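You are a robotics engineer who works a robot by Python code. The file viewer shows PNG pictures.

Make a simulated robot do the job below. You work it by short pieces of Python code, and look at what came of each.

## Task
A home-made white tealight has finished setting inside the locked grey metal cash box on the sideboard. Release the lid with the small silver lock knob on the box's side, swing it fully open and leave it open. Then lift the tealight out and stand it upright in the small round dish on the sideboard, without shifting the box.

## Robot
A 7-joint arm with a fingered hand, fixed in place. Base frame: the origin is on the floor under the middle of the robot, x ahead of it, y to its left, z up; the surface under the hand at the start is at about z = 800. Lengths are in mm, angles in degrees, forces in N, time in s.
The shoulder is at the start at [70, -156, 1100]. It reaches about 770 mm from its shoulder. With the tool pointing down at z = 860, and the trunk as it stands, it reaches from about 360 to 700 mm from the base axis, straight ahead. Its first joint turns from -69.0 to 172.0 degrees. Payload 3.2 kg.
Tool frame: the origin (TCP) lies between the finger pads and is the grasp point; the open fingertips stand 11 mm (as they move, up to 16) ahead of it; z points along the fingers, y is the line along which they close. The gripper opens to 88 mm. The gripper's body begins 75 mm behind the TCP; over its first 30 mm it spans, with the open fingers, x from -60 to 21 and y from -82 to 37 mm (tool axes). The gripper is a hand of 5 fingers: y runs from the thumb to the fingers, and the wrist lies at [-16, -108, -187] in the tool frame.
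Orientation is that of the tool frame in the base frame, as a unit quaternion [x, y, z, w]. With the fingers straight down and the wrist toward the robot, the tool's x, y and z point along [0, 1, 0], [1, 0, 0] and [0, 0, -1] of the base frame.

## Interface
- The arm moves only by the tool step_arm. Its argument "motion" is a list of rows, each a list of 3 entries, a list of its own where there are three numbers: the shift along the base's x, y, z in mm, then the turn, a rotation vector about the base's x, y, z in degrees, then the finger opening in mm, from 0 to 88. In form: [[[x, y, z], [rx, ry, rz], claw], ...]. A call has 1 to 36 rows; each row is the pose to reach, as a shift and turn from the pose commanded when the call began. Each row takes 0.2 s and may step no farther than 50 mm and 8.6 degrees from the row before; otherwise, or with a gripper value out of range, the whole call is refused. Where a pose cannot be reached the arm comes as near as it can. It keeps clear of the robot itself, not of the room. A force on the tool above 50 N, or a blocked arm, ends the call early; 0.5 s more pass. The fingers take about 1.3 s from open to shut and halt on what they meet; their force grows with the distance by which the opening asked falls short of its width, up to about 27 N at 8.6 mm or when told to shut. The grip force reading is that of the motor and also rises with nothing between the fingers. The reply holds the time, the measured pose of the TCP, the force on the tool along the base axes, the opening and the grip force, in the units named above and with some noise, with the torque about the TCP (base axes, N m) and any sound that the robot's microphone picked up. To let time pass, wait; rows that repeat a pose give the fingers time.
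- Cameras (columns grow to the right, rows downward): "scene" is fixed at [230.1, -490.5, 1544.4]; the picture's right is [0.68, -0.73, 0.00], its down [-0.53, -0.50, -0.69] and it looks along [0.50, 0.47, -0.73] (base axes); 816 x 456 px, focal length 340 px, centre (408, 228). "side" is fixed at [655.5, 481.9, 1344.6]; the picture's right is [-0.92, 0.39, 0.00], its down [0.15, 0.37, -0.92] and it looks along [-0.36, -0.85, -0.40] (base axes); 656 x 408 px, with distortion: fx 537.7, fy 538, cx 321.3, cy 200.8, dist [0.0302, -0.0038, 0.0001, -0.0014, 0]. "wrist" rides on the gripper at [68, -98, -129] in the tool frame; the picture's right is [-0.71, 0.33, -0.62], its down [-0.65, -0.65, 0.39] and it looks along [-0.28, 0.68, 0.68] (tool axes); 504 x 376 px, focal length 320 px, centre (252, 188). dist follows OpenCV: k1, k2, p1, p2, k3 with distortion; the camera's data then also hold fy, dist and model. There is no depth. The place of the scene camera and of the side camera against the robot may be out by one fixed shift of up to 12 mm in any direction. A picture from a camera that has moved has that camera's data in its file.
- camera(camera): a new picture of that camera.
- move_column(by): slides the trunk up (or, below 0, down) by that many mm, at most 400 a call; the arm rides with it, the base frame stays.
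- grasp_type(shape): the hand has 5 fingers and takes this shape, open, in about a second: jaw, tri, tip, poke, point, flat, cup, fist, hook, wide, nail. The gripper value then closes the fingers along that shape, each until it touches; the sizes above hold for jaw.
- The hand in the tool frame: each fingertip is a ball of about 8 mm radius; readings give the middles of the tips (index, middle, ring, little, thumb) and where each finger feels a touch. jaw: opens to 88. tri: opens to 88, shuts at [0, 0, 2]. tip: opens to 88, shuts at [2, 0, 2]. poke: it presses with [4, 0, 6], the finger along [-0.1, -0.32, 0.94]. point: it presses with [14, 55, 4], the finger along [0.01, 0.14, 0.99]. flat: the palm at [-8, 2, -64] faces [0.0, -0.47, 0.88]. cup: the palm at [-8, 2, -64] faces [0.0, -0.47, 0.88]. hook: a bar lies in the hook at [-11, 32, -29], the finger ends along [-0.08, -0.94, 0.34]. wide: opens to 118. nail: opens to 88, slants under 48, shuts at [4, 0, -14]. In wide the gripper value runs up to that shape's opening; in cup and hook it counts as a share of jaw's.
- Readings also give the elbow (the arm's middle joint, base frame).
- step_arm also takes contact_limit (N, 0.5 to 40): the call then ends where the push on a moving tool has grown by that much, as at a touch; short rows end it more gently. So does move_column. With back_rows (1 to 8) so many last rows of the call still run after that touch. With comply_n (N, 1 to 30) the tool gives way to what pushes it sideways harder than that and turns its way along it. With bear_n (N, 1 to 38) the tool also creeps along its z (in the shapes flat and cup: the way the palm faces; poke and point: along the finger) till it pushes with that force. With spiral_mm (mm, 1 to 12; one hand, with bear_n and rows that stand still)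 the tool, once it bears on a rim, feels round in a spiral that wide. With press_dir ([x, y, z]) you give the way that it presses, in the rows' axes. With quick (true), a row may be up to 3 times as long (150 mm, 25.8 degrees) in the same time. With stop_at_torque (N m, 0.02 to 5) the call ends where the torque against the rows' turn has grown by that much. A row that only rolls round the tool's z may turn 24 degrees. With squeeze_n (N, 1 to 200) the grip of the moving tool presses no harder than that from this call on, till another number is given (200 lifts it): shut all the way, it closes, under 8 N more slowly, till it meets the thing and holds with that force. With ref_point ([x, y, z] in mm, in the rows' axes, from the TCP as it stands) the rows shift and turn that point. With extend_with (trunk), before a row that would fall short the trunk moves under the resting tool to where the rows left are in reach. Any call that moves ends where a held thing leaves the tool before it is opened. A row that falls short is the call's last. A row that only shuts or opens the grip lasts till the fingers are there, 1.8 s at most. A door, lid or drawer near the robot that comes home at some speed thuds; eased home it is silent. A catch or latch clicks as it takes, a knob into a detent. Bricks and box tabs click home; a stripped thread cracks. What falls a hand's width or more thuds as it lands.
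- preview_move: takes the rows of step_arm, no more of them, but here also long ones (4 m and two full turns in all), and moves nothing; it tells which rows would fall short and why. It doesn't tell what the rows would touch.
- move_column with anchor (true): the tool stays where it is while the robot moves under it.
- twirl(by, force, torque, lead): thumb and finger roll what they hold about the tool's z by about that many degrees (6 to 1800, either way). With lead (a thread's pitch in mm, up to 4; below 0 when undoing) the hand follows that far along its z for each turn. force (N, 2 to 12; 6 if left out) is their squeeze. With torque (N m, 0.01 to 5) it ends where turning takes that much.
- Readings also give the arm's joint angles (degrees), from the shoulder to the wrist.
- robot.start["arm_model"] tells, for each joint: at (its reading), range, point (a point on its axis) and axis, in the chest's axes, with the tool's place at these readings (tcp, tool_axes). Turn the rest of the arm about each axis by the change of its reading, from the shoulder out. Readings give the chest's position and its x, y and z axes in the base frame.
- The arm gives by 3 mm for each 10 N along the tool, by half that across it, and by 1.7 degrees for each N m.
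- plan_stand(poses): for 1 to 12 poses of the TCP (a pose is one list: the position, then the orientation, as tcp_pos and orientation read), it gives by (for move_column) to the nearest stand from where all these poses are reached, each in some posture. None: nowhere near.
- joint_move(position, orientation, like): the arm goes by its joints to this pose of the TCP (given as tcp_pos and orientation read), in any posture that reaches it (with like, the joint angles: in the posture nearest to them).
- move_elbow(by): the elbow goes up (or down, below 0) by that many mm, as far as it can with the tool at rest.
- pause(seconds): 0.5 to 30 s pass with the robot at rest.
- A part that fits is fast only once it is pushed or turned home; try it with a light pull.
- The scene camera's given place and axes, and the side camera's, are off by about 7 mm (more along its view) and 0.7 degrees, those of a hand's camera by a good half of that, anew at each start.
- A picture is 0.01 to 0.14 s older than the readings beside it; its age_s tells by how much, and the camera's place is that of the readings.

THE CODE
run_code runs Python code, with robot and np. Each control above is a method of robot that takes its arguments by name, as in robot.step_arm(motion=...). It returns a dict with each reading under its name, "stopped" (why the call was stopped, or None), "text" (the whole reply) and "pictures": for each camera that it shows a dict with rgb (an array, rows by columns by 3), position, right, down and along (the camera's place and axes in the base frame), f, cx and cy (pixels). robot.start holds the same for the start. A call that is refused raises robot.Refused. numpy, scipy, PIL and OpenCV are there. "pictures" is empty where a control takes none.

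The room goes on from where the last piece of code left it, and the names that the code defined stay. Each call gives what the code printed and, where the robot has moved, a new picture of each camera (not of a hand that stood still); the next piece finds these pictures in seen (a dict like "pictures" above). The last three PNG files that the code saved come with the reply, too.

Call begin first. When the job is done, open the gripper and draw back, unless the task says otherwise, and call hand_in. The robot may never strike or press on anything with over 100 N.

Request:
begin()

```text
The code runs in /workdir/runs/start0.
time_s: 0.0
tcp_pos: [387.1, 69.4, 1244.0]
orientation: [0.707, 0.707, 0.001, -0.001]
force: [-0.3, -0.4, 0.3]
torque: [-0.04, -0.01, -0.02]
opening: 87.9
grasp_force: 0.1
shape: jaw
fingertips: [[8.9, 49.7, -1.2], [-9.9, 51.7, 3.3], [-28.1, 50.8, -1.3], [-45.0, 46.9, -20.5], [0.1, -51.9, 2.1]]
joint angles: [156.1, 18.4, 80.1, 85.3, 117.4, 92.3, -114.9]
elbow: [172.0, -208.2, 1321.3]
trunk travel left (down, up): [-725.0, 115.0]
chest position: [0.6, -1.5, 1099.6]
chest axes: [[1.0, -0.0004, -0.0003], [0.0004, 1.0, 0.0006], [0.0003, -0.0006, 1.0]]
at 0 s; pictures: scene, wrist, side
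```

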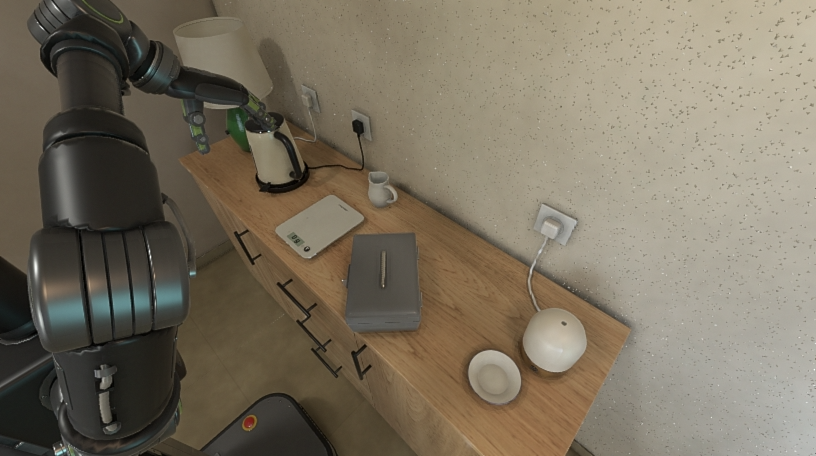

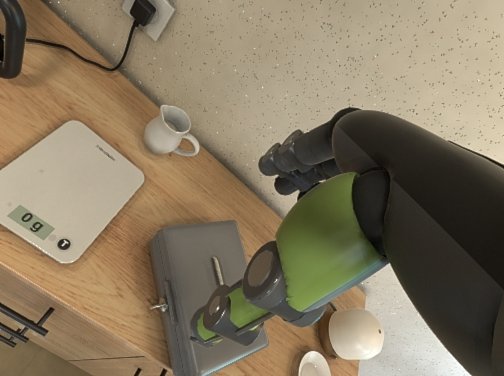

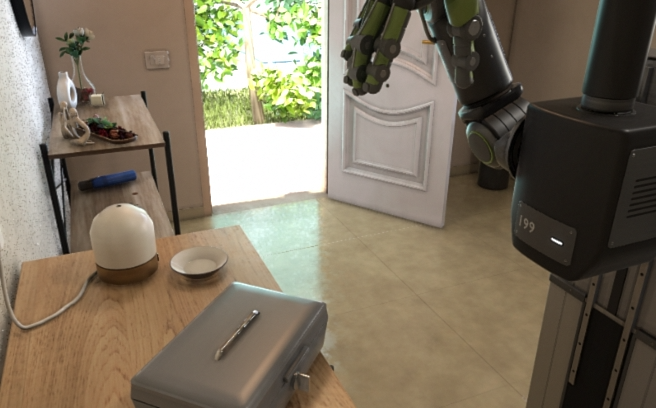

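```python
import numpy as np, cv2
from PIL import Image
s=robot.start
print(s.keys())
for k,v in s.items():
    if k not in('pictures','text'): print(k,v)
for c,p in s['pictures'].items():
    print(c,{k:v for k,v in p.items() if k!='rgb'})
def crop(p,box,sc,name):
    im=Image.fromarray(np.asarray(p['rgb']).astype(np.uint8)).crop(box)
    im=im.resize((im.width*sc,im.height*sc),Image.BICUBIC); im.save(name)
P=s['pictures']
crop(P['scene'],(320,210,540,420),5,'a.png')
crop(P['side'],(120,240,360,408),5,'b.png')
crop(P['wrist'],(120,200,340,376),5,'c.png')
```

```text
dict_keys(['stopped', 'text', 'time_s', 'tcp_pos', 'orientation', 'force', 'torque', 'opening', 'grasp_force', 'shape', 'fingertips', 'joint angles', 'elbow', 'trunk travel left (down, up)', 'chest position', 'chest axes', 'pictures', 'arm_model'])
stopped None
time_s 0.0
tcp_pos [387.1, 69.4, 1244.0]
orientation [0.707, 0.707, 0.001, -0.001]
force [-0.3, -0.4, 0.3]
torque [-0.04, -0.01, -0.02]
opening 87.9
grasp_force 0.1
shape jaw
fingertips [[8.9, 49.7, -1.2], [-9.9, 51.7, 3.3], [-28.1, 50.8, -1.3], [-45.0, 46.9, -20.5], [0.1, -51.9, 2.1]]
joint angles [156.1, 18.4, 80.1, 85.3, 117.4, 92.3, -114.9]
elbow [172.0, -208.2, 1321.3]
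trunk travel left (down, up) [-725.0, 115.0]
chest position [0.6, -1.5, 1099.6]
chest axes [[1.0, -0.0004, -0.0003], [0.0004, 1.0, 0.0006], [0.0003, -0.0006, 1.0]]
arm_model {'at': [156.1, 18.4, 80.13, 85.31, 117.4, 92.26, -114.93], 'range': [[-66.0, 170.0], [-23.0, 147.0], [-147.0, 147.0], [2.0, 144.0], [-164.0, 164.0], [-115.0, 115.0], [-172.0, 172.0]], 'point': [[69.7, -89.4, 0.3], [69.7, -155.1, 0.4], [98.3, -178.6, 65.1], [173.0, -207.1, 222.1], [213.5, -130.4, 273.4], [277.9, 56.0, 332.0], [311.0, 56.0, 288.1]], 'axis': [[0.0, -1.0, 0.0006], [0.9144, -0.0002, -0.4048], [0.3841, -0.3151, 0.8679], [-0.879, 0.1629, 0.4482], [0.3131, 0.9061, 0.2846], [-0.7238, 0.4216, -0.5462], [0.6021, -0.0007, -0.7985]], 'slides': [False, False, False, False, False, False, False], 'tcp': [385.7, 72.1, 145.2], 'tool_axes': [[0.0005, 1.0, -0.0006], [1.0, -0.0005, 0.0003], [0.0003, -0.0006, -1.0]]}
scene {'position': array([ 230.1, -490.5, 1544.4]), 'right': array([ 0.6843, -0.7292,  0.    ]), 'down': array([-0.5309, -0.4982, -0.6856]), 'along': array([ 0.4999,  0.4691, -0.728 ]), 'f': 340.4, 'cx': 408.0, 'cy': 228.0, 'age_s': 0.09}
wrist {'position': array([ 289. ,  137.5, 1372.2]), 'right': array([ 0.3303, -0.7071,  0.6252]), 'down': array([-0.6542, -0.6489, -0.3884]), 'along': array([ 0.6803, -0.2807, -0.677 ]), 'f': 319.5, 'cx': 252.0, 'cy': 188.0, 'age_s': 0.017}
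side {'position': array([ 655.5,  481.9, 1344.6]), 'right': array([-0.9214,  0.3886,  0.    ]), 'down': array([ 0.1542,  0.3656, -0.9179]), 'along': array([-0.3567, -0.8458, -0.3968]), 'f': 537.7, 'cx': 321.3, 'cy': 200.8, 'fy': 538.0, 'dist': array([ 0.0302, -0.0038,  0.0001, -0.0014,  0.    ]), 'model': 'radial', 'age_s': 0.095}
at 0 s; pictures: a.png, b.png, c.png
```

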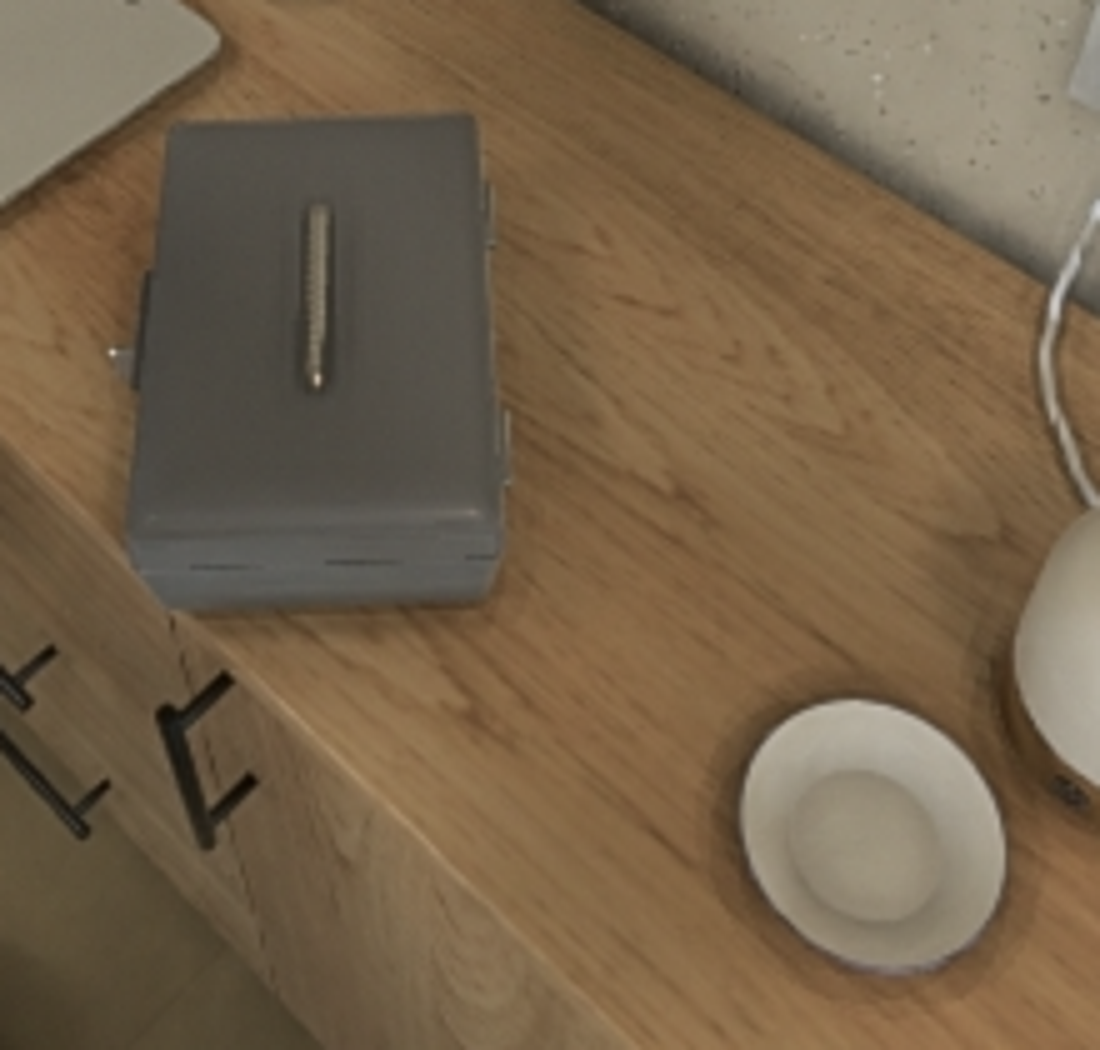

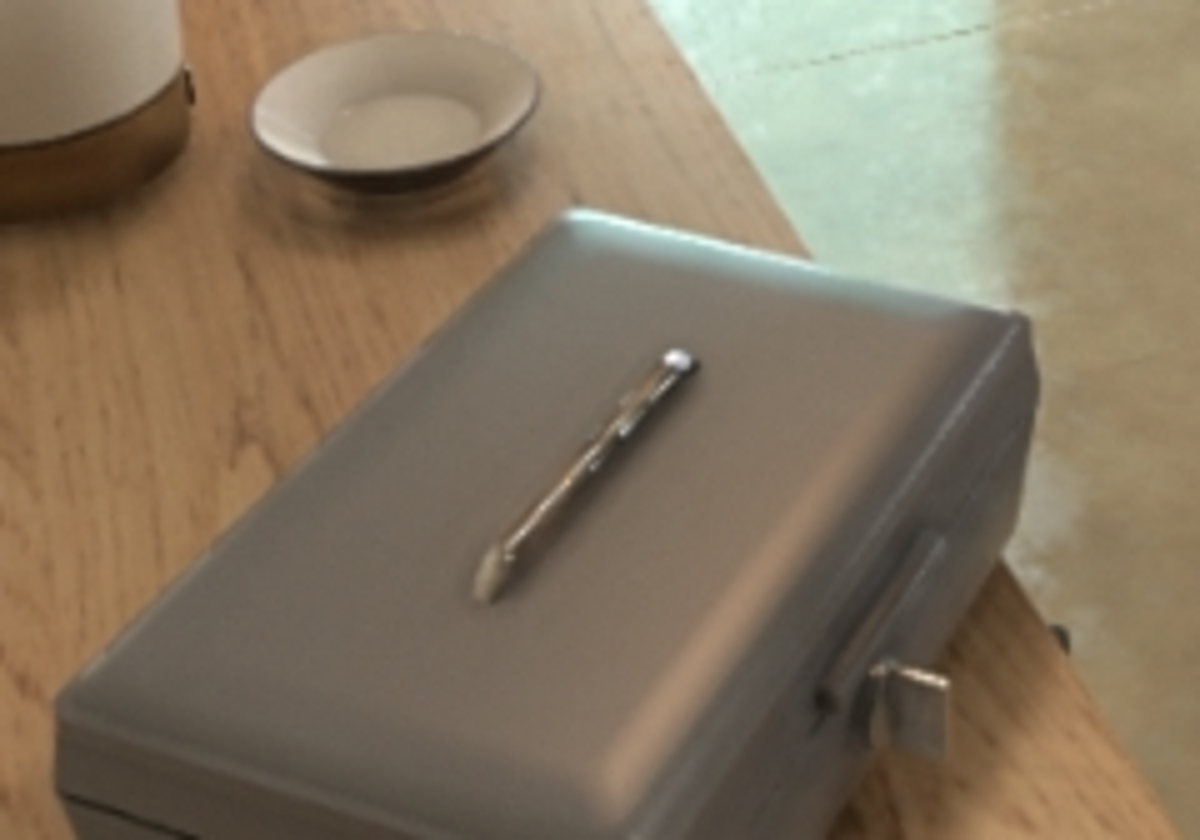

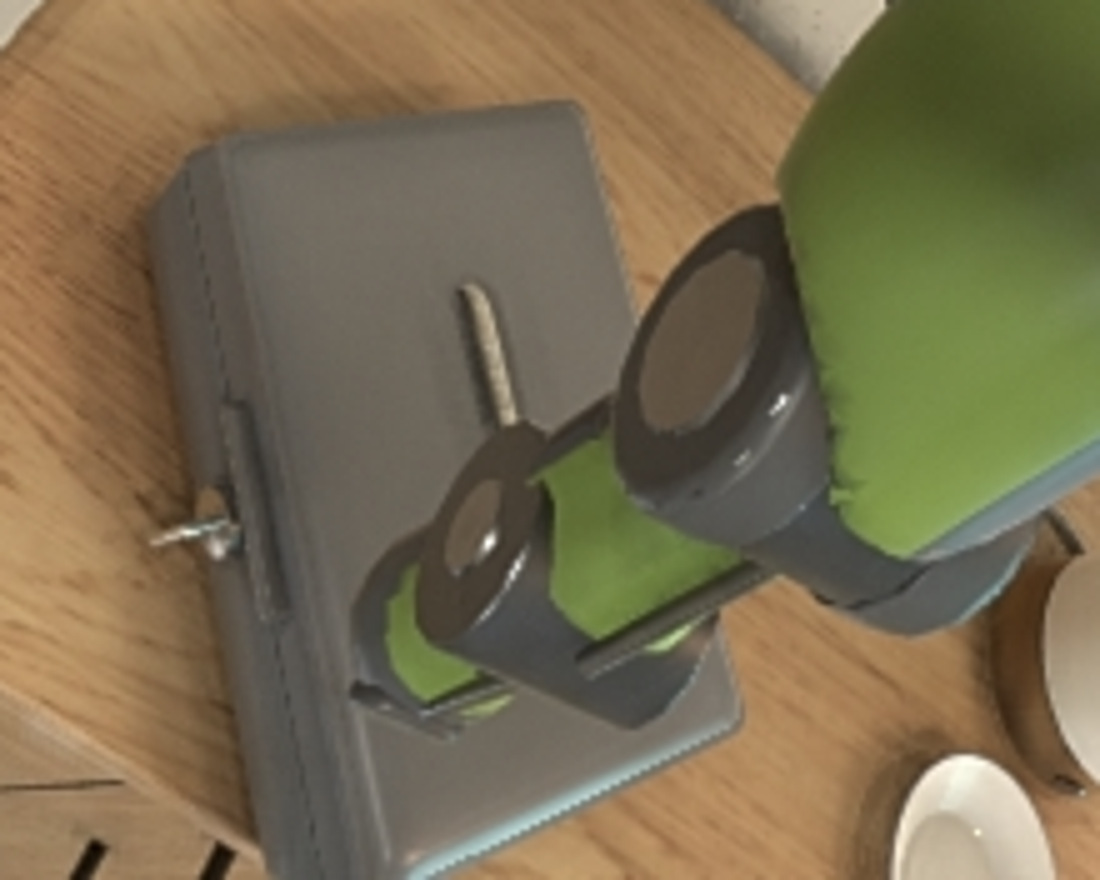

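```python
from scipy.spatial.transform import Rotation as Rot
def ray(p,uv):
    x=(uv[0]-p['cx'])/p['f']; y=(uv[1]-p['cy'])/p.get('fy',p['f'])
    if 'dist' in p:
        pt=cv2.undistortPoints(np.array([[[x,y]]],float),np.eye(3),np.array(p['dist'],float))[0,0]; x,y=pt
    d=np.array(p['along'])+x*np.array(p['right'])+y*np.array(p['down'])
    return np.array(p['position'],float),d/np.linalg.norm(d)
def proj(p,X):
    v=np.array(X,float)-p['position']; z=v@p['along']; x=v@p['right']/z; y=v@p['down']/z
    if 'dist' in p:
        k1,k2,p1,p2,k3=p['dist']; r2=x*x+y*y; g=1+k1*r2+k2*r2*r2+k3*r2**3
        x,y=x*g+2*p1*x*y+p2*(r2+2*x*x), y*g+p1*(r2+2*y*y)+2*p2*x*y
    return np.array([p['cx']+p['f']*x,p['cy']+p.get('fy',p['f'])*y])
def tri(*obs):
    A=np.zeros((3,3));b=np.zeros(3);rs=[ray(p,uv) for p,uv in obs]
    for o,d in rs:
        M=np.eye(3)-np.outer(d,d);A+=M;b+=M@o
    X=np.linalg.solve(A,b)
    return X.round(1),[round(float(np.linalg.norm(np.cross(X-o,d))),1) for o,d in rs]
def onz(p,uv,z):
    o,d=ray(p,uv); return (o+d*(z-o[2])/d[2]).round(1)
S,W,D=P['scene'],P['wrist'],P['side']
print('handle far',tri((S,(383.6,251)),(D,(217.4,358)),(W,(214,257.4))))
print('handle near',tri((S,(383.2,287)),(D,(255.6,311.6))))
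print('knob',tri((S,(342.6,280.6)),(D,(309,376.4)),(W,(151,308))))
print('lid far-left',tri((S,(354.4,235)),(W,(164,228))))
print('lid far-right',tri((S,(414.4,233)),(W,(235,220.5)),(D,(132,380))))
print('lid near-right',tri((S,(420,314)),(W,(268,345)),(D,(234,282))))
print('lid near-left',tri((S,(346,316)),(D,(325,303))))
print('dish',tri((S,(494.6,377)),(D,(199,261))))
print('dish bottom',tri((S,(493,379.5)),(D,(200.5,266.5))))
print('table corner', tri((S,(631,328)),(D,(21,262))))
for uv in [(179,159),(354,331),(440,418),(631,328),(460,222)]: print(onz(S,uv,800))
```

```text
handle far (array([574.6, -68.5, 890.4]), [11.5, 11.3, 11.3])
handle near (array([ 497.9, -153.4,  893.4]), [7.5, 7.5])
knob (array([461.8, -33. , 846.2]), [13.8, 11.8, 14.8])
lid far-left (array([582.4,  41.3, 855.8]), [1.3, 1.3])
lid far-right (array([676.5, -78.3, 882.7]), [12.2, 13.7, 11.7])
lid near-right (array([ 508.8, -248.6,  881.2]), [11.6, 11.2, 12.2])
lid near-left (array([ 395.2, -143.1,  886.2]), [8.6, 8.6])
dish (array([ 527.8, -442.7,  832.1]), [8.0, 8.0])
dish bottom (array([ 526.3, -442.2,  820. ]), [8.3, 8.3])
table corner (array([ 842.2, -609.8,  814.7]), [7.7, 7.7])
[416.1 849.9 800. ]
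[ 413.7 -145.1  800. ]
[ 409.7 -408.4  800. ]
[ 864.6 -614.6  800. ]
[ 868.3 -109.4  800. ]
at 0 s; pictures: none, as the robot has not moved
```

```python
from scipy.optimize import least_squares
AM=s['arm_model']
def fk(q,chest=np.array([0.6,-1.5,1099.6])):
    R=np.eye(3);t=np.zeros(3);pts=[]
    for i in range(7):
        a=np.array(AM['axis'][i]);a=a/np.linalg.norm(a);p=np.array(AM['point'][i])
        pts.append(R@p+t+chest)
        Ri=Rot.from_rotvec(a*np.radians(q[i]-AM['at'][i])).as_matrix()
        t=R@(p-Ri@p)+t;R=R@Ri
    return R@np.array(AM['tcp'])+t+chest, R@np.array(AM['tool_axes']).T, np.array(pts)
lo=np.array([r[0] for r in AM['range']]);hi=np.array([r[1] for r in AM['range']])
def ik(pos,R,q0,cz=1099.6,w=0.02):
    ch=np.array([0.6,-1.5,cz]);q0=np.clip(np.array(q0,float),lo+1,hi-1)
    def f(q):
        p,Rq,_=fk(q,ch)
        return np.r_[p-pos,200*Rot.from_matrix(Rq@R.T).as_rotvec(),w*(q-q0)]
    r=least_squares(f,q0,bounds=(lo,hi),max_nfev=60)
    return r.x,np.linalg.norm(r.fun[:6])
last=s
log=[]
def cur():
    return np.array(last['tcp_pos'],float),Rot.from_quat(last['orientation']).as_matrix()
def show(r,keys=('stopped','tcp_pos','orientation','force','torque','opening','grasp_force','joint angles','elbow','chest position')):
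    print({k:r.get(k) for k in keys})
    for l in r['text'].split('\n'):
        if any(w in l.lower() for w in('sound','touch','heard','click','short','note')): print('  >',l)
def rows_to(p0,R0,p1,R1,g,smax=30,amax=6,nmin=1):
    dp=np.array(p1,float)-p0; rv=np.degrees(Rot.from_matrix(R1@R0.T).as_rotvec())
    n=int(max(nmin,np.ceil(np.linalg.norm(dp)/smax),np.ceil(np.linalg.norm(rv)/amax)))
    return [[(dp*i/n).tolist(),(rv*i/n).tolist(),g] for i in range(1,n+1)]
def go(p1,R1=None,g=88,smax=30,amax=6,quiet=False,**kw):
    global last
    p0,R0=cur()
    if R1 is None:R1=R0
    rows=rows_to(p0,R0,p1,R1,g,smax,amax)
    assert len(rows)<=36,len(rows)
    last=robot.step_arm(motion=rows,**kw)
    if not quiet: show(last)
    return last
def pv(p1,R1=None,g=88):
    p0,R0=cur()
    if R1 is None:R1=R0
    r=robot.preview_move(motion=rows_to(p0,R0,p1,R1,g,40,8)); print(r['text'])
def frame(y,z):
    z=np.array(z,float);z/=np.linalg.norm(z);y=np.array(y,float);y=y-z*(y@z);y/=np.linalg.norm(y)
    return np.c_[np.cross(y,z),y,z]
def rz(a): return Rot.from_euler('z',a,degrees=True).as_matrix()
def rax(ax,a): ax=np.array(ax,float); return Rot.from_rotvec(ax/np.linalg.norm(ax)*np.radians(a)).as_matrix()
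Rdown=frame([1,0,0],[0,0,-1])
n_in=np.array([0.74,-0.67,0]);n_in/=np.linalg.norm(n_in);tl=np.cross([0,0,1],n_in)
K=np.array([462,-33,846.])
rng=np.random.default_rng(0)
for roll in range(-180,181,30):
    R=rax(n_in,roll)@frame([0,0,1],n_in)
    out=[]
    for cz in(1100,1200,950):
        best=None
        for k in range(6):
            q,e=ik(K,R,lo+(hi-lo)*rng.uniform(.2,.8,7),cz,0.05)
            if e<3:
                m=np.min(np.minimum(q-lo,hi-q))
                if best is None or m>best[0]:best=(m,q,fk(q,np.array([0.6,-1.5,cz]))[2][[3,5]])
        out.append(None if best is None else (int(best[0]),best[1].round().astype(int).tolist(),best[2].round().astype(int).tolist()))
    print(roll,R[:,1].round(2));[print('    ',o) for o in out]
```

```text
-180 [ 0.  0. -1.]
     (10, [117, -13, 41, 100, -100, -78, -29], [[292, -83, 1189], [334, 104, 954]])
     (1, [32, 9, 107, 85, 162, -104, -75], [[208, -169, 992], [334, 104, 954]])
     (7, [114, 13, 71, 108, 70, 108, 131], [[301, -184, 1042], [335, 104, 954]])
-150 [ 0.34  0.37 -0.87]
     (19, [11, 10, 128, 114, -41, 92, 102], [[134, -178, 860], [297, 63, 947]])
     (24, [10, 13, 122, 99, -42, 83, 118], [[129, -191, 960], [297, 63, 947]])
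     (7, [134, 13, 58, 123, 67, 85, 165], [[260, -191, 1110], [297, 63, 948]])
-120 [ 0.58  0.64 -0.5 ]
     (24, [15, 27, 118, 120, 136, -82, -40], [[143, -246, 879], [266, 29, 914]])
     (10, [49, 27, 75, 102, 153, -91, -2], [[241, -246, 1041], [266, 29, 914]])
     (10, [158, -6, 43, 134, -121, -66, 36], [[181, -110, 1170], [266, 29, 914]])
-90 [0.67 0.74 0.  ]
     (28, [23, 35, 103, 116, 120, -81, 3], [[163, -276, 901], [251, 12, 862]])
     (39, [17, 27, 103, 94, 109, -76, 18], [[145, -247, 979], [251, 12, 862]])
     (7, [10, 21, 129, 136, 126, -74, -35], [[130, -226, 717], [251, 13, 862]])
-60 [0.58 0.64 0.5 ]
     (18, [37, 31, 85, 103, 110, -97, 41], [[205, -261, 917], [255, 17, 806]])
     (32, [11, 18, 109, 77, 85, -82, 55], [[128, -210, 963], [255, 17, 806]])
     (11, [-6, 14, 135, 129, 92, -54, 6], [[65, -196, 703], [255, 17, 806]])
-30 [0.34 0.37 0.87]
     (0, [42, 20, 78, 85, -73, 115, -109], [[227, -215, 915], [278, 42, 761]])
     (12, [18, 4, 105, 49, 83, -102, 91], [[154, -146, 965], [278, 42, 761]])
     (26, [14, 22, 120, 116, 83, -81, 45], [[141, -226, 721], [278, 42, 761]])
0 [0. 0. 1.]
     (12, [10, -1, 128, 65, 62, -102, 104], [[129, -130, 859], [313, 80, 738]])
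     None
     (19, [18, 11, 120, 100, 72, -96, 75], [[160, -181, 718], [313, 80, 738]])
30 [-0.34 -0.37  0.87]
     (0, [16, -17, 139, 45, -117, 115, -43], [[156, -68, 883], [350, 121, 745]])
     None
     (0, [27, 2, 118, 85, -104, 115, -80], [[197, -140, 735], [350, 122, 745]])
60 [-0.58 -0.64  0.5 ]
     None
     None
     None
90 [-0.67 -0.74  0.  ]
     None
     None
     None
120 [-0.58 -0.64 -0.5 ]
     (0, [91, -23, 39, 61, 87, 112, 89], [[292, -43, 1081], [392, 167, 886]])
     (0, [48, -23, 82, 24, 12, 113, 70], [[229, -34, 1051], [390, 166, 888]])
     (0, [121, -18, 47, 79, -80, -115, -97], [[278, -60, 1052], [392, 168, 886]])
150 [-0.34 -0.37 -0.87]
     (11, [99, -11, 48, 81, 80, 101, 118], [[310, -88, 1120], [369, 143, 931]])
     (7, [79, -16, 44, 62, -111, -97, -63], [[296, -71, 1134], [369, 143, 931]])
     (12, [127, -7, 54, 92, -84, -103, -72], [[275, -103, 1084], [369, 143, 931]])
180 [-0. -0. -1.]
     (6, [19, 0, 128, 100, 139, -109, -102], [[166, -134, 870], [334, 105, 954]])
     (14, [21, 5, 119, 85, 148, -100, -84], [[173, -152, 972], [334, 104, 954]])
     (19, [128, 6, 61, 108, -98, -95, -46], [[276, -159, 1093], [334, 104, 954]])
at 0 s; pictures: none, as the robot has not moved
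```

```python
pics={}
def snap(name,cams=('wrist','scene','side')):
    d={}
    for c in cams:
        r=robot.camera(camera=c); d[c]=r['pictures'][c]
    d['tcp']=cur(); d['tips']=np.array(last['fingertips'],float)
    pics[name]=d; return d
pics['start']=dict(P,tcp=cur(),tips=np.array(s['fingertips'],float))
pv([390,-60,1060],Rdown)
go([390,-60,1060],Rdown)
d=snap('v1')
crop(d['wrist'],(0,0,504,376),2,'a.png')
```

```text
every row is in reach
fingertips at the last pose, as now bent (base frame): [[439.0, -49.0, 1061.0], [441.0, -68.0, 1058.0], [440.0, -86.0, 1062.0], [436.0, -103.0, 1081.0], [337.0, -58.0, 1058.0]]
{'stopped': None, 'tcp_pos': [389.9, -58.1, 1057.2], 'orientation': [0.706, 0.708, 0.001, -0.001], 'force': [-0.1, 0.2, -0.9], 'torque': [-0.01, 0.06, -0.02], 'opening': 87.9, 'grasp_force': 0.0, 'joint angles': [147.8, 57.5, 67.4, 134.2, 94.7, 78.9, -105.9], 'elbow': [167.1, -350.9, 1226.0], 'chest position': [0.8, -0.1, 1098.6]}
at 2 s; pictures: scene, wrist, side, a.png
```

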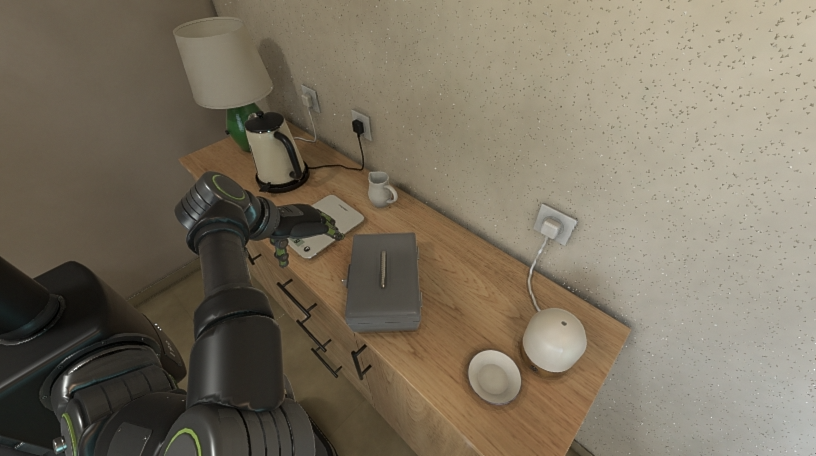

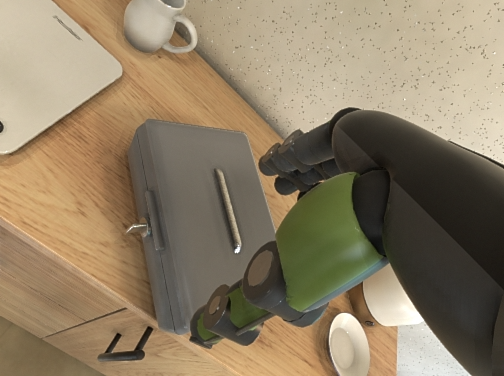

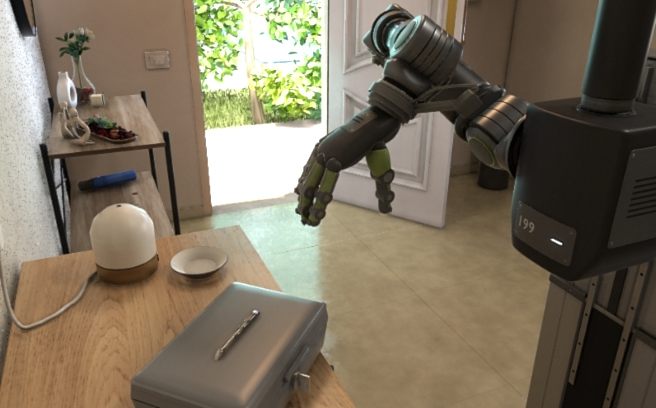

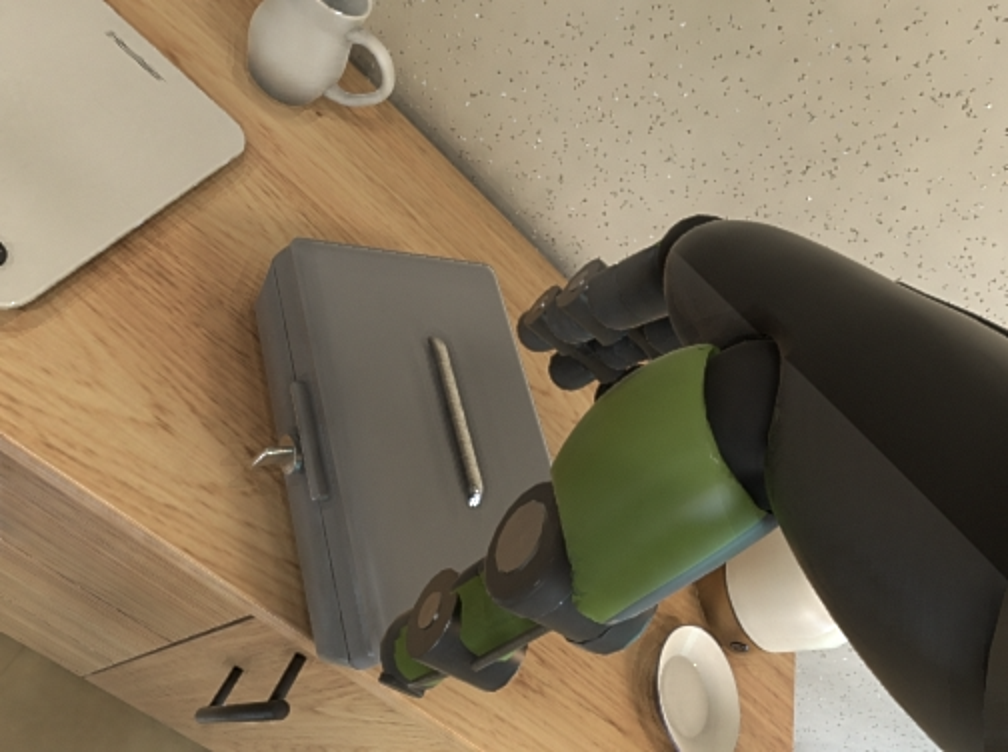

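```python
R2=rz(15)@Rdown
pv([450,-190,1060],R2)
go([450,-190,1060],R2)
d=snap('v2');crop(d['wrist'],(0,0,504,376),2,'a.png')
R3=rz(-25)@Rdown
pv([410,10,1010],R3)
go([410,10,1010],R3)
d=snap('v3');crop(d['wrist'],(0,0,504,376),2,'b.png')
```

```text
every row is in reach
fingertips at the last pose, as now bent (base frame): [[495.0, -168.0, 1064.0], [502.0, -186.0, 1060.0], [506.0, -204.0, 1064.0], [506.0, -221.0, 1084.0], [399.0, -203.0, 1061.0]]
{'stopped': None, 'tcp_pos': [449.3, -191.2, 1063.5], 'orientation': [0.61, 0.792, -0.002, 0.003], 'force': [0.1, -0.5, 0.0], 'torque': [0.02, 0.0, -0.01], 'opening': 87.9, 'grasp_force': 0.1, 'joint angles': [145.6, 81.0, 61.6, 120.5, 94.8, 75.2, -154.7], 'elbow': [119.8, -399.5, 1143.8], 'chest position': [0.5, -0.5, 1098.4]}
every row is in reach
fingertips at the last pose, as now bent (base frame): [[459.0, -2.0, 1011.0], [453.0, -20.0, 1007.0], [444.0, -36.0, 1011.0], [433.0, -49.0, 1030.0], [363.0, 33.0, 1008.0]]
{'stopped': None, 'tcp_pos': [407.7, 10.9, 1008.5], 'orientation': [0.843, 0.538, 0.001, 0.001], 'force': [0.2, 0.0, 1.0], 'torque': [0.01, -0.01, -0.02], 'opening': 87.9, 'grasp_force': 0.2, 'joint angles': [139.0, 26.4, 68.1, 121.7, 93.9, 85.0, -67.7], 'elbow': [232.3, -242.7, 1269.8], 'chest position': [0.4, 0.2, 1097.8]}
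at 6 s; pictures: scene, wrist, side, a.png, b.png
```

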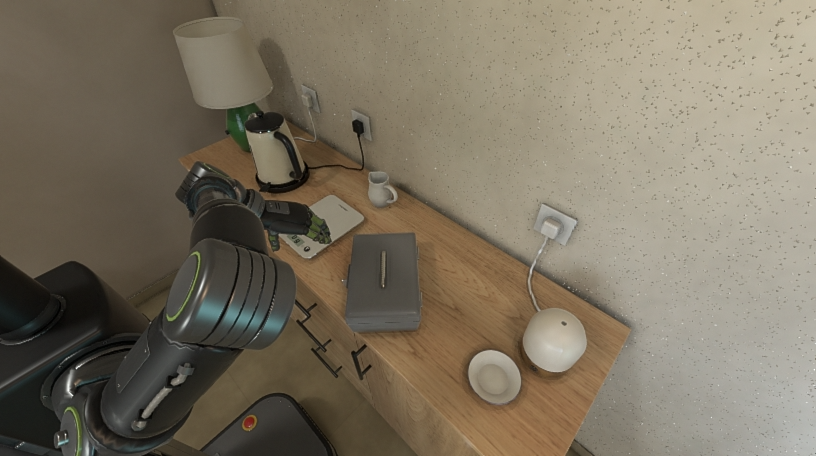

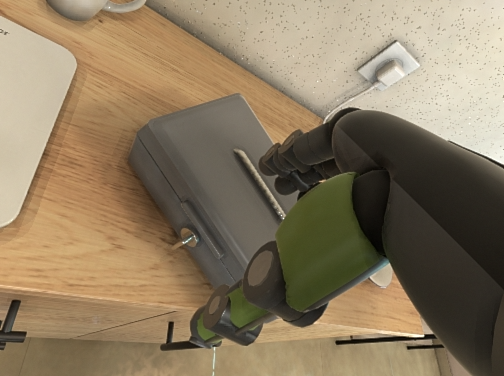

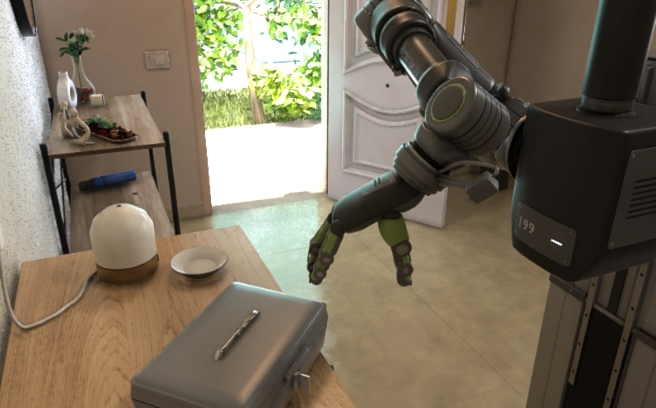

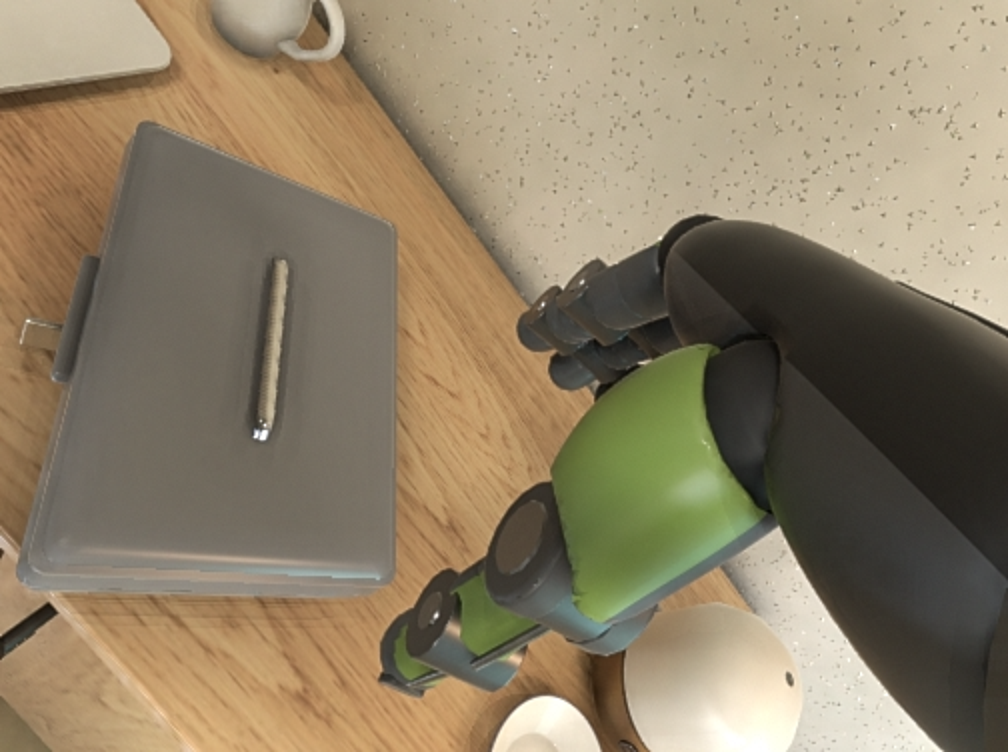

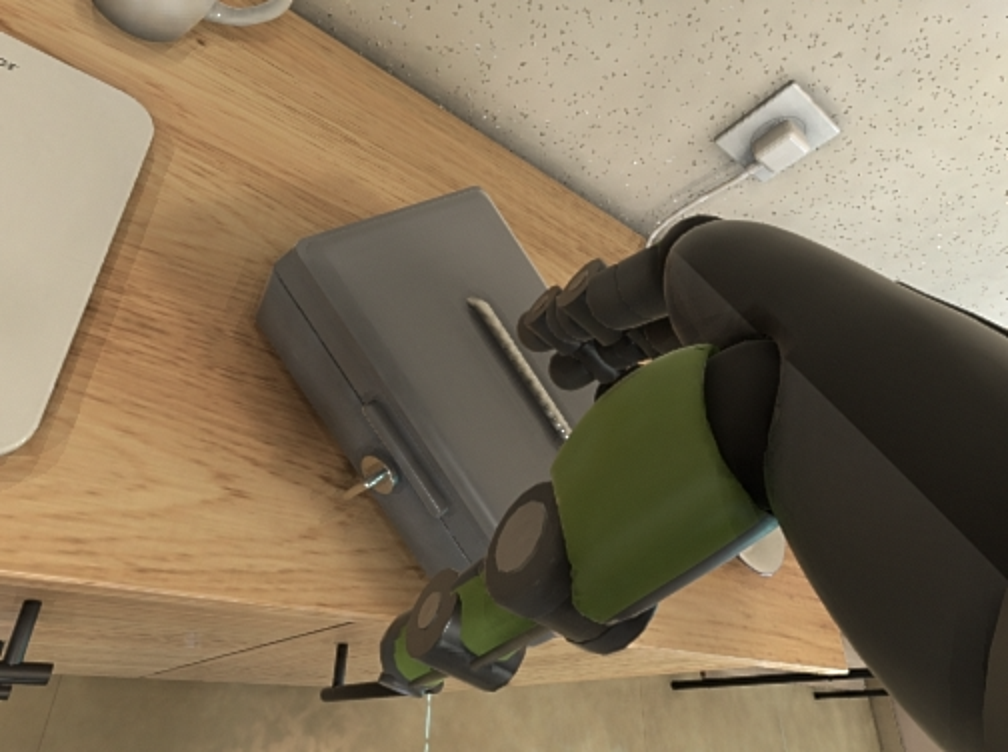

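```python
from PIL import ImageDraw
def gcrop(p,box,sc,step=10,pts=None):
    im=Image.fromarray(np.asarray(p['rgb']).astype(np.uint8)).crop(box)
    im=im.resize((im.width*sc,im.height*sc),Image.BICUBIC); dr=ImageDraw.Draw(im)
    for u in range(-(-box[0]//step)*step,box[2],step):
        dr.line([((u-box[0])*sc,0),((u-box[0])*sc,8)],fill=(255,255,0)); dr.text(((u-box[0])*sc+2,8),str(u),fill=(255,255,0))
    for v in range(-(-box[1]//step)*step,box[3],step):
        dr.line([(0,(v-box[1])*sc),(8,(v-box[1])*sc)],fill=(255,255,0)); dr.text((10,(v-box[1])*sc-4),str(v),fill=(255,255,0))
    if pts is not None:
        for X in pts:
            u,v=proj(p,X);u=(u-box[0])*sc;v=(v-box[1])*sc
            dr.ellipse([u-2,v-2,u+2,v+2],fill=(255,0,0))
    return im
def tile(ims,name,cols=None):
    cols=cols or len(ims);w=max(i.width for i in ims);h=max(i.height for i in ims)
    o=Image.new('RGB',(w*cols,h*(-(-len(ims)//cols))))
    for k,i in enumerate(ims):o.paste(i,((k%cols)*w,(k//cols)*h))
    o.save(name)
W0,W1,W2,W3=[pics[k]['wrist'] for k in('start','v1','v2','v3')]
tile([gcrop(W1,(110,180,190,260),8),gcrop(W2,(0,115,80,195),8),gcrop(W3,(160,190,240,270),8),gcrop(D,(260,328,340,408),8)],'a.png',2)
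print('handle far',tri((W0,(214,257.4)),(W1,(218.5,170.5)),(W2,(140.5,131)),(W3,(237,150.5))))
print('handle near',tri((W1,(237.5,250)),(W2,(130.5,217))))
print('lid far-left',tri((W0,(163.5,228)),(W1,(148,119.5)),(W2,(73,60.5)),(W3,(149,121))))
print('lid far-right',tri((W0,(235,220.5)),(W1,(245.5,133)),(W2,(198,112)),(W3,(239,93))))
```

```text
handle far (array([573.1, -58.8, 889.2]), [4.1, 1.2, 1.7, 2.2])
handle near (array([ 497.4, -132.4,  886.8]), [0.1, 0.1])
lid far-left (array([563.6,  45.2, 882.5]), [2.4, 0.5, 1.0, 2.1])
lid far-right (array([676.6, -64.8, 882. ]), [1.8, 1.2, 0.4, 1.5])
at 6 s; pictures: a.png
```

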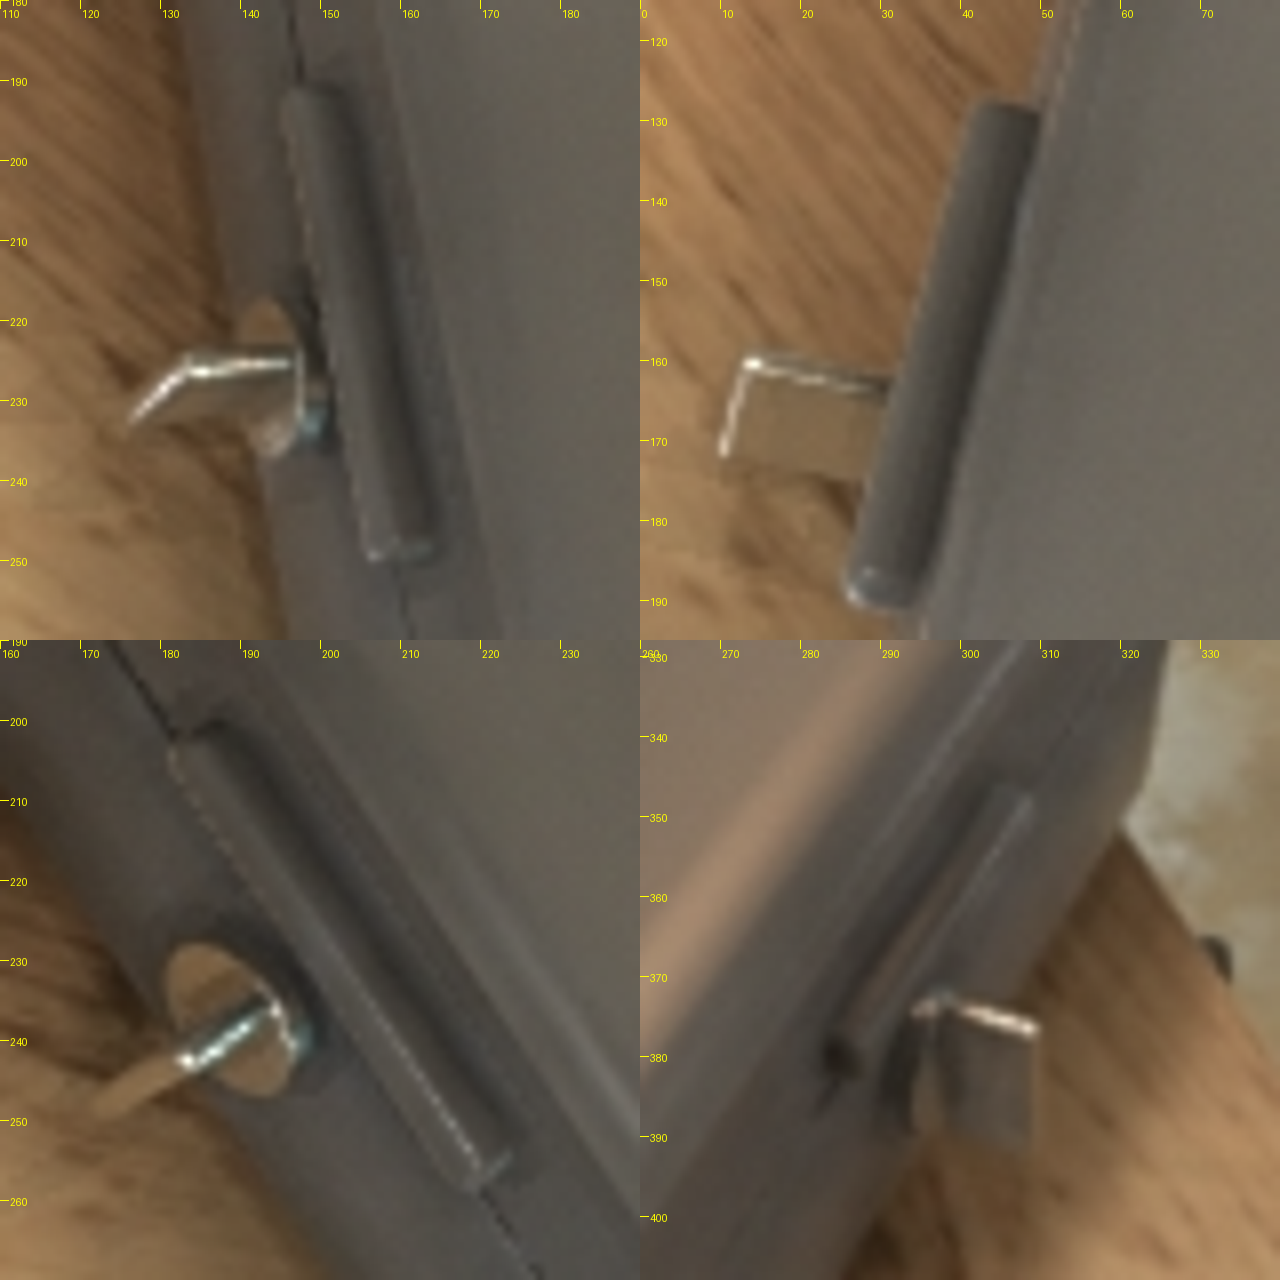

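```python
obs={
'wing_top':[('v1','wrist',(133.5,226)),('v2','wrist',(13.7,160.3)),('v3','wrist',(183,242.3)),('start','side',(309,376.4)),('start','scene',(342.6,280.6))],
'wing_bot':[('v1','wrist',(126,232.7)),('v2','wrist',(10.3,172)),('v3','wrist',(172,248.5)),('start','side',(308.5,392))],
'wing_in':[('v1','wrist',(147,225)),('v3','wrist',(194,235.5)),('start','side',(297.5,373))],
'lip_far':[('v1','wrist',(146,191.5)),('v2','wrist',(41.5,127.8)),('v3','wrist',(181.5,203)),('start','side',(286,380))],
'lip_near':[('v1','wrist',(156.7,249.5)),('v2','wrist',(26.3,189.5)),('v3','wrist',(219.5,257)),('start','side',(308.5,348))],
'h_far':[('start','wrist',(214,257.4)),('v1','wrist',(218.5,170.5)),('v2','wrist',(140.5,131)),('v3','wrist',(237,150.5)),('start','scene',(383.6,251)),('start','side',(217.4,358))],
'h_near':[('v1','wrist',(237.5,250)),('v2','wrist',(130.5,217)),('start','scene',(383.2,287)),('start','side',(255.6,311.6))],
'c_fl':[('start','wrist',(163.5,228)),('v1','wrist',(148,119.5)),('v2','wrist',(73,60.5)),('v3','wrist',(149,121)),('start','scene',(354.4,234.5))],
'c_fr':[('start','wrist',(235,220.5)),('v1','wrist',(245.5,133)),('v2','wrist',(198,112)),('v3','wrist',(239,93)),('start','scene',(414.4,233)),('start','side',(132,380))],
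}
for k,o in obs.items():
    print(k,tri(*[(pics[a][c],uv) for a,c,uv in o if c=='wrist']))
# automatic matches between the wrist views
sift=cv2.SIFT_create(contrastThreshold=0.01)
def feats(p):
    g=cv2.cvtColor(np.asarray(p['rgb']).astype(np.uint8),cv2.COLOR_RGB2GRAY)
    return g
for k in('start','v1','v2','v3'):
    p=pics[k]['wrist'];t,R=pics[k]['tcp']
    print(k,(R.T@(p['position']-t)).round(1),(R.T@p['along']).round(3), [proj(p,t+R@x).round(1) for x in pics[k]['tips'][[0,1,4]]])
t,R=pics['v3']['tcp'];tips=[t+R@x for x in pics['v3']['tips']]
tile([gcrop(W3,(170,110,330,360),4,pts=tips),gcrop(pics['v3']['side'],(295,190,435,300),6,pts=tips)],'a.png')
t,R=pics['v1']['tcp'];tips=[t+R@x for x in pics['v1']['tips']]
tile([gcrop(pics['v1']['scene'],(260,195,360,285),7,pts=tips),gcrop(pics['v1']['side'],(285,140,405,240),6,pts=tips)],'b.png')
```

```text
wing_top (array([459.8, -23.1, 851.7]), [1.2, 0.6, 1.2])
wing_bot (array([459.9, -23.5, 826.7]), [0.9, 1.1, 1.4])
wing_in (array([468.3, -32.8, 856.6]), [0.8, 0.8])
lip_far (array([493.6,  -8.7, 867.9]), [1.1, 0.7, 1.1])
lip_near (array([447.2, -57.2, 866.9]), [2.3, 1.3, 2.2])
h_far (array([573.1, -58.8, 889.2]), [4.1, 1.2, 1.7, 2.2])
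h_near (array([ 497.4, -132.4,  886.8]), [0.1, 0.1])
c_fl (array([563.6,  45.2, 882.5]), [2.4, 0.5, 1.0, 2.1])
c_fr (array([676.6, -64.8, 882. ]), [1.8, 1.2, 0.4, 1.5])
start [  68.5  -98.1 -128. ] [-0.283  0.68   0.676] [array([269.8, 173.9]), array([285.6, 193.5]), array([210.3, 336.6])]
v1 [  69.4  -98.  -129.8] [-0.283  0.678  0.679] [array([269.5, 175.1]), array([285.4, 194.5]), array([210.8, 337.1])]
v2 [  66.7  -97.7 -126.8] [-0.276  0.683  0.677] [array([270.2, 173.4]), array([286.3, 193.2]), array([210.2, 337.4])]
v3 [  67.5  -98.8 -128.2] [-0.279  0.68   0.678] [array([270.1, 173. ]), array([286. , 192.7]), array([210.1, 334.6])]
at 6 s; pictures: a.png, b.png
```

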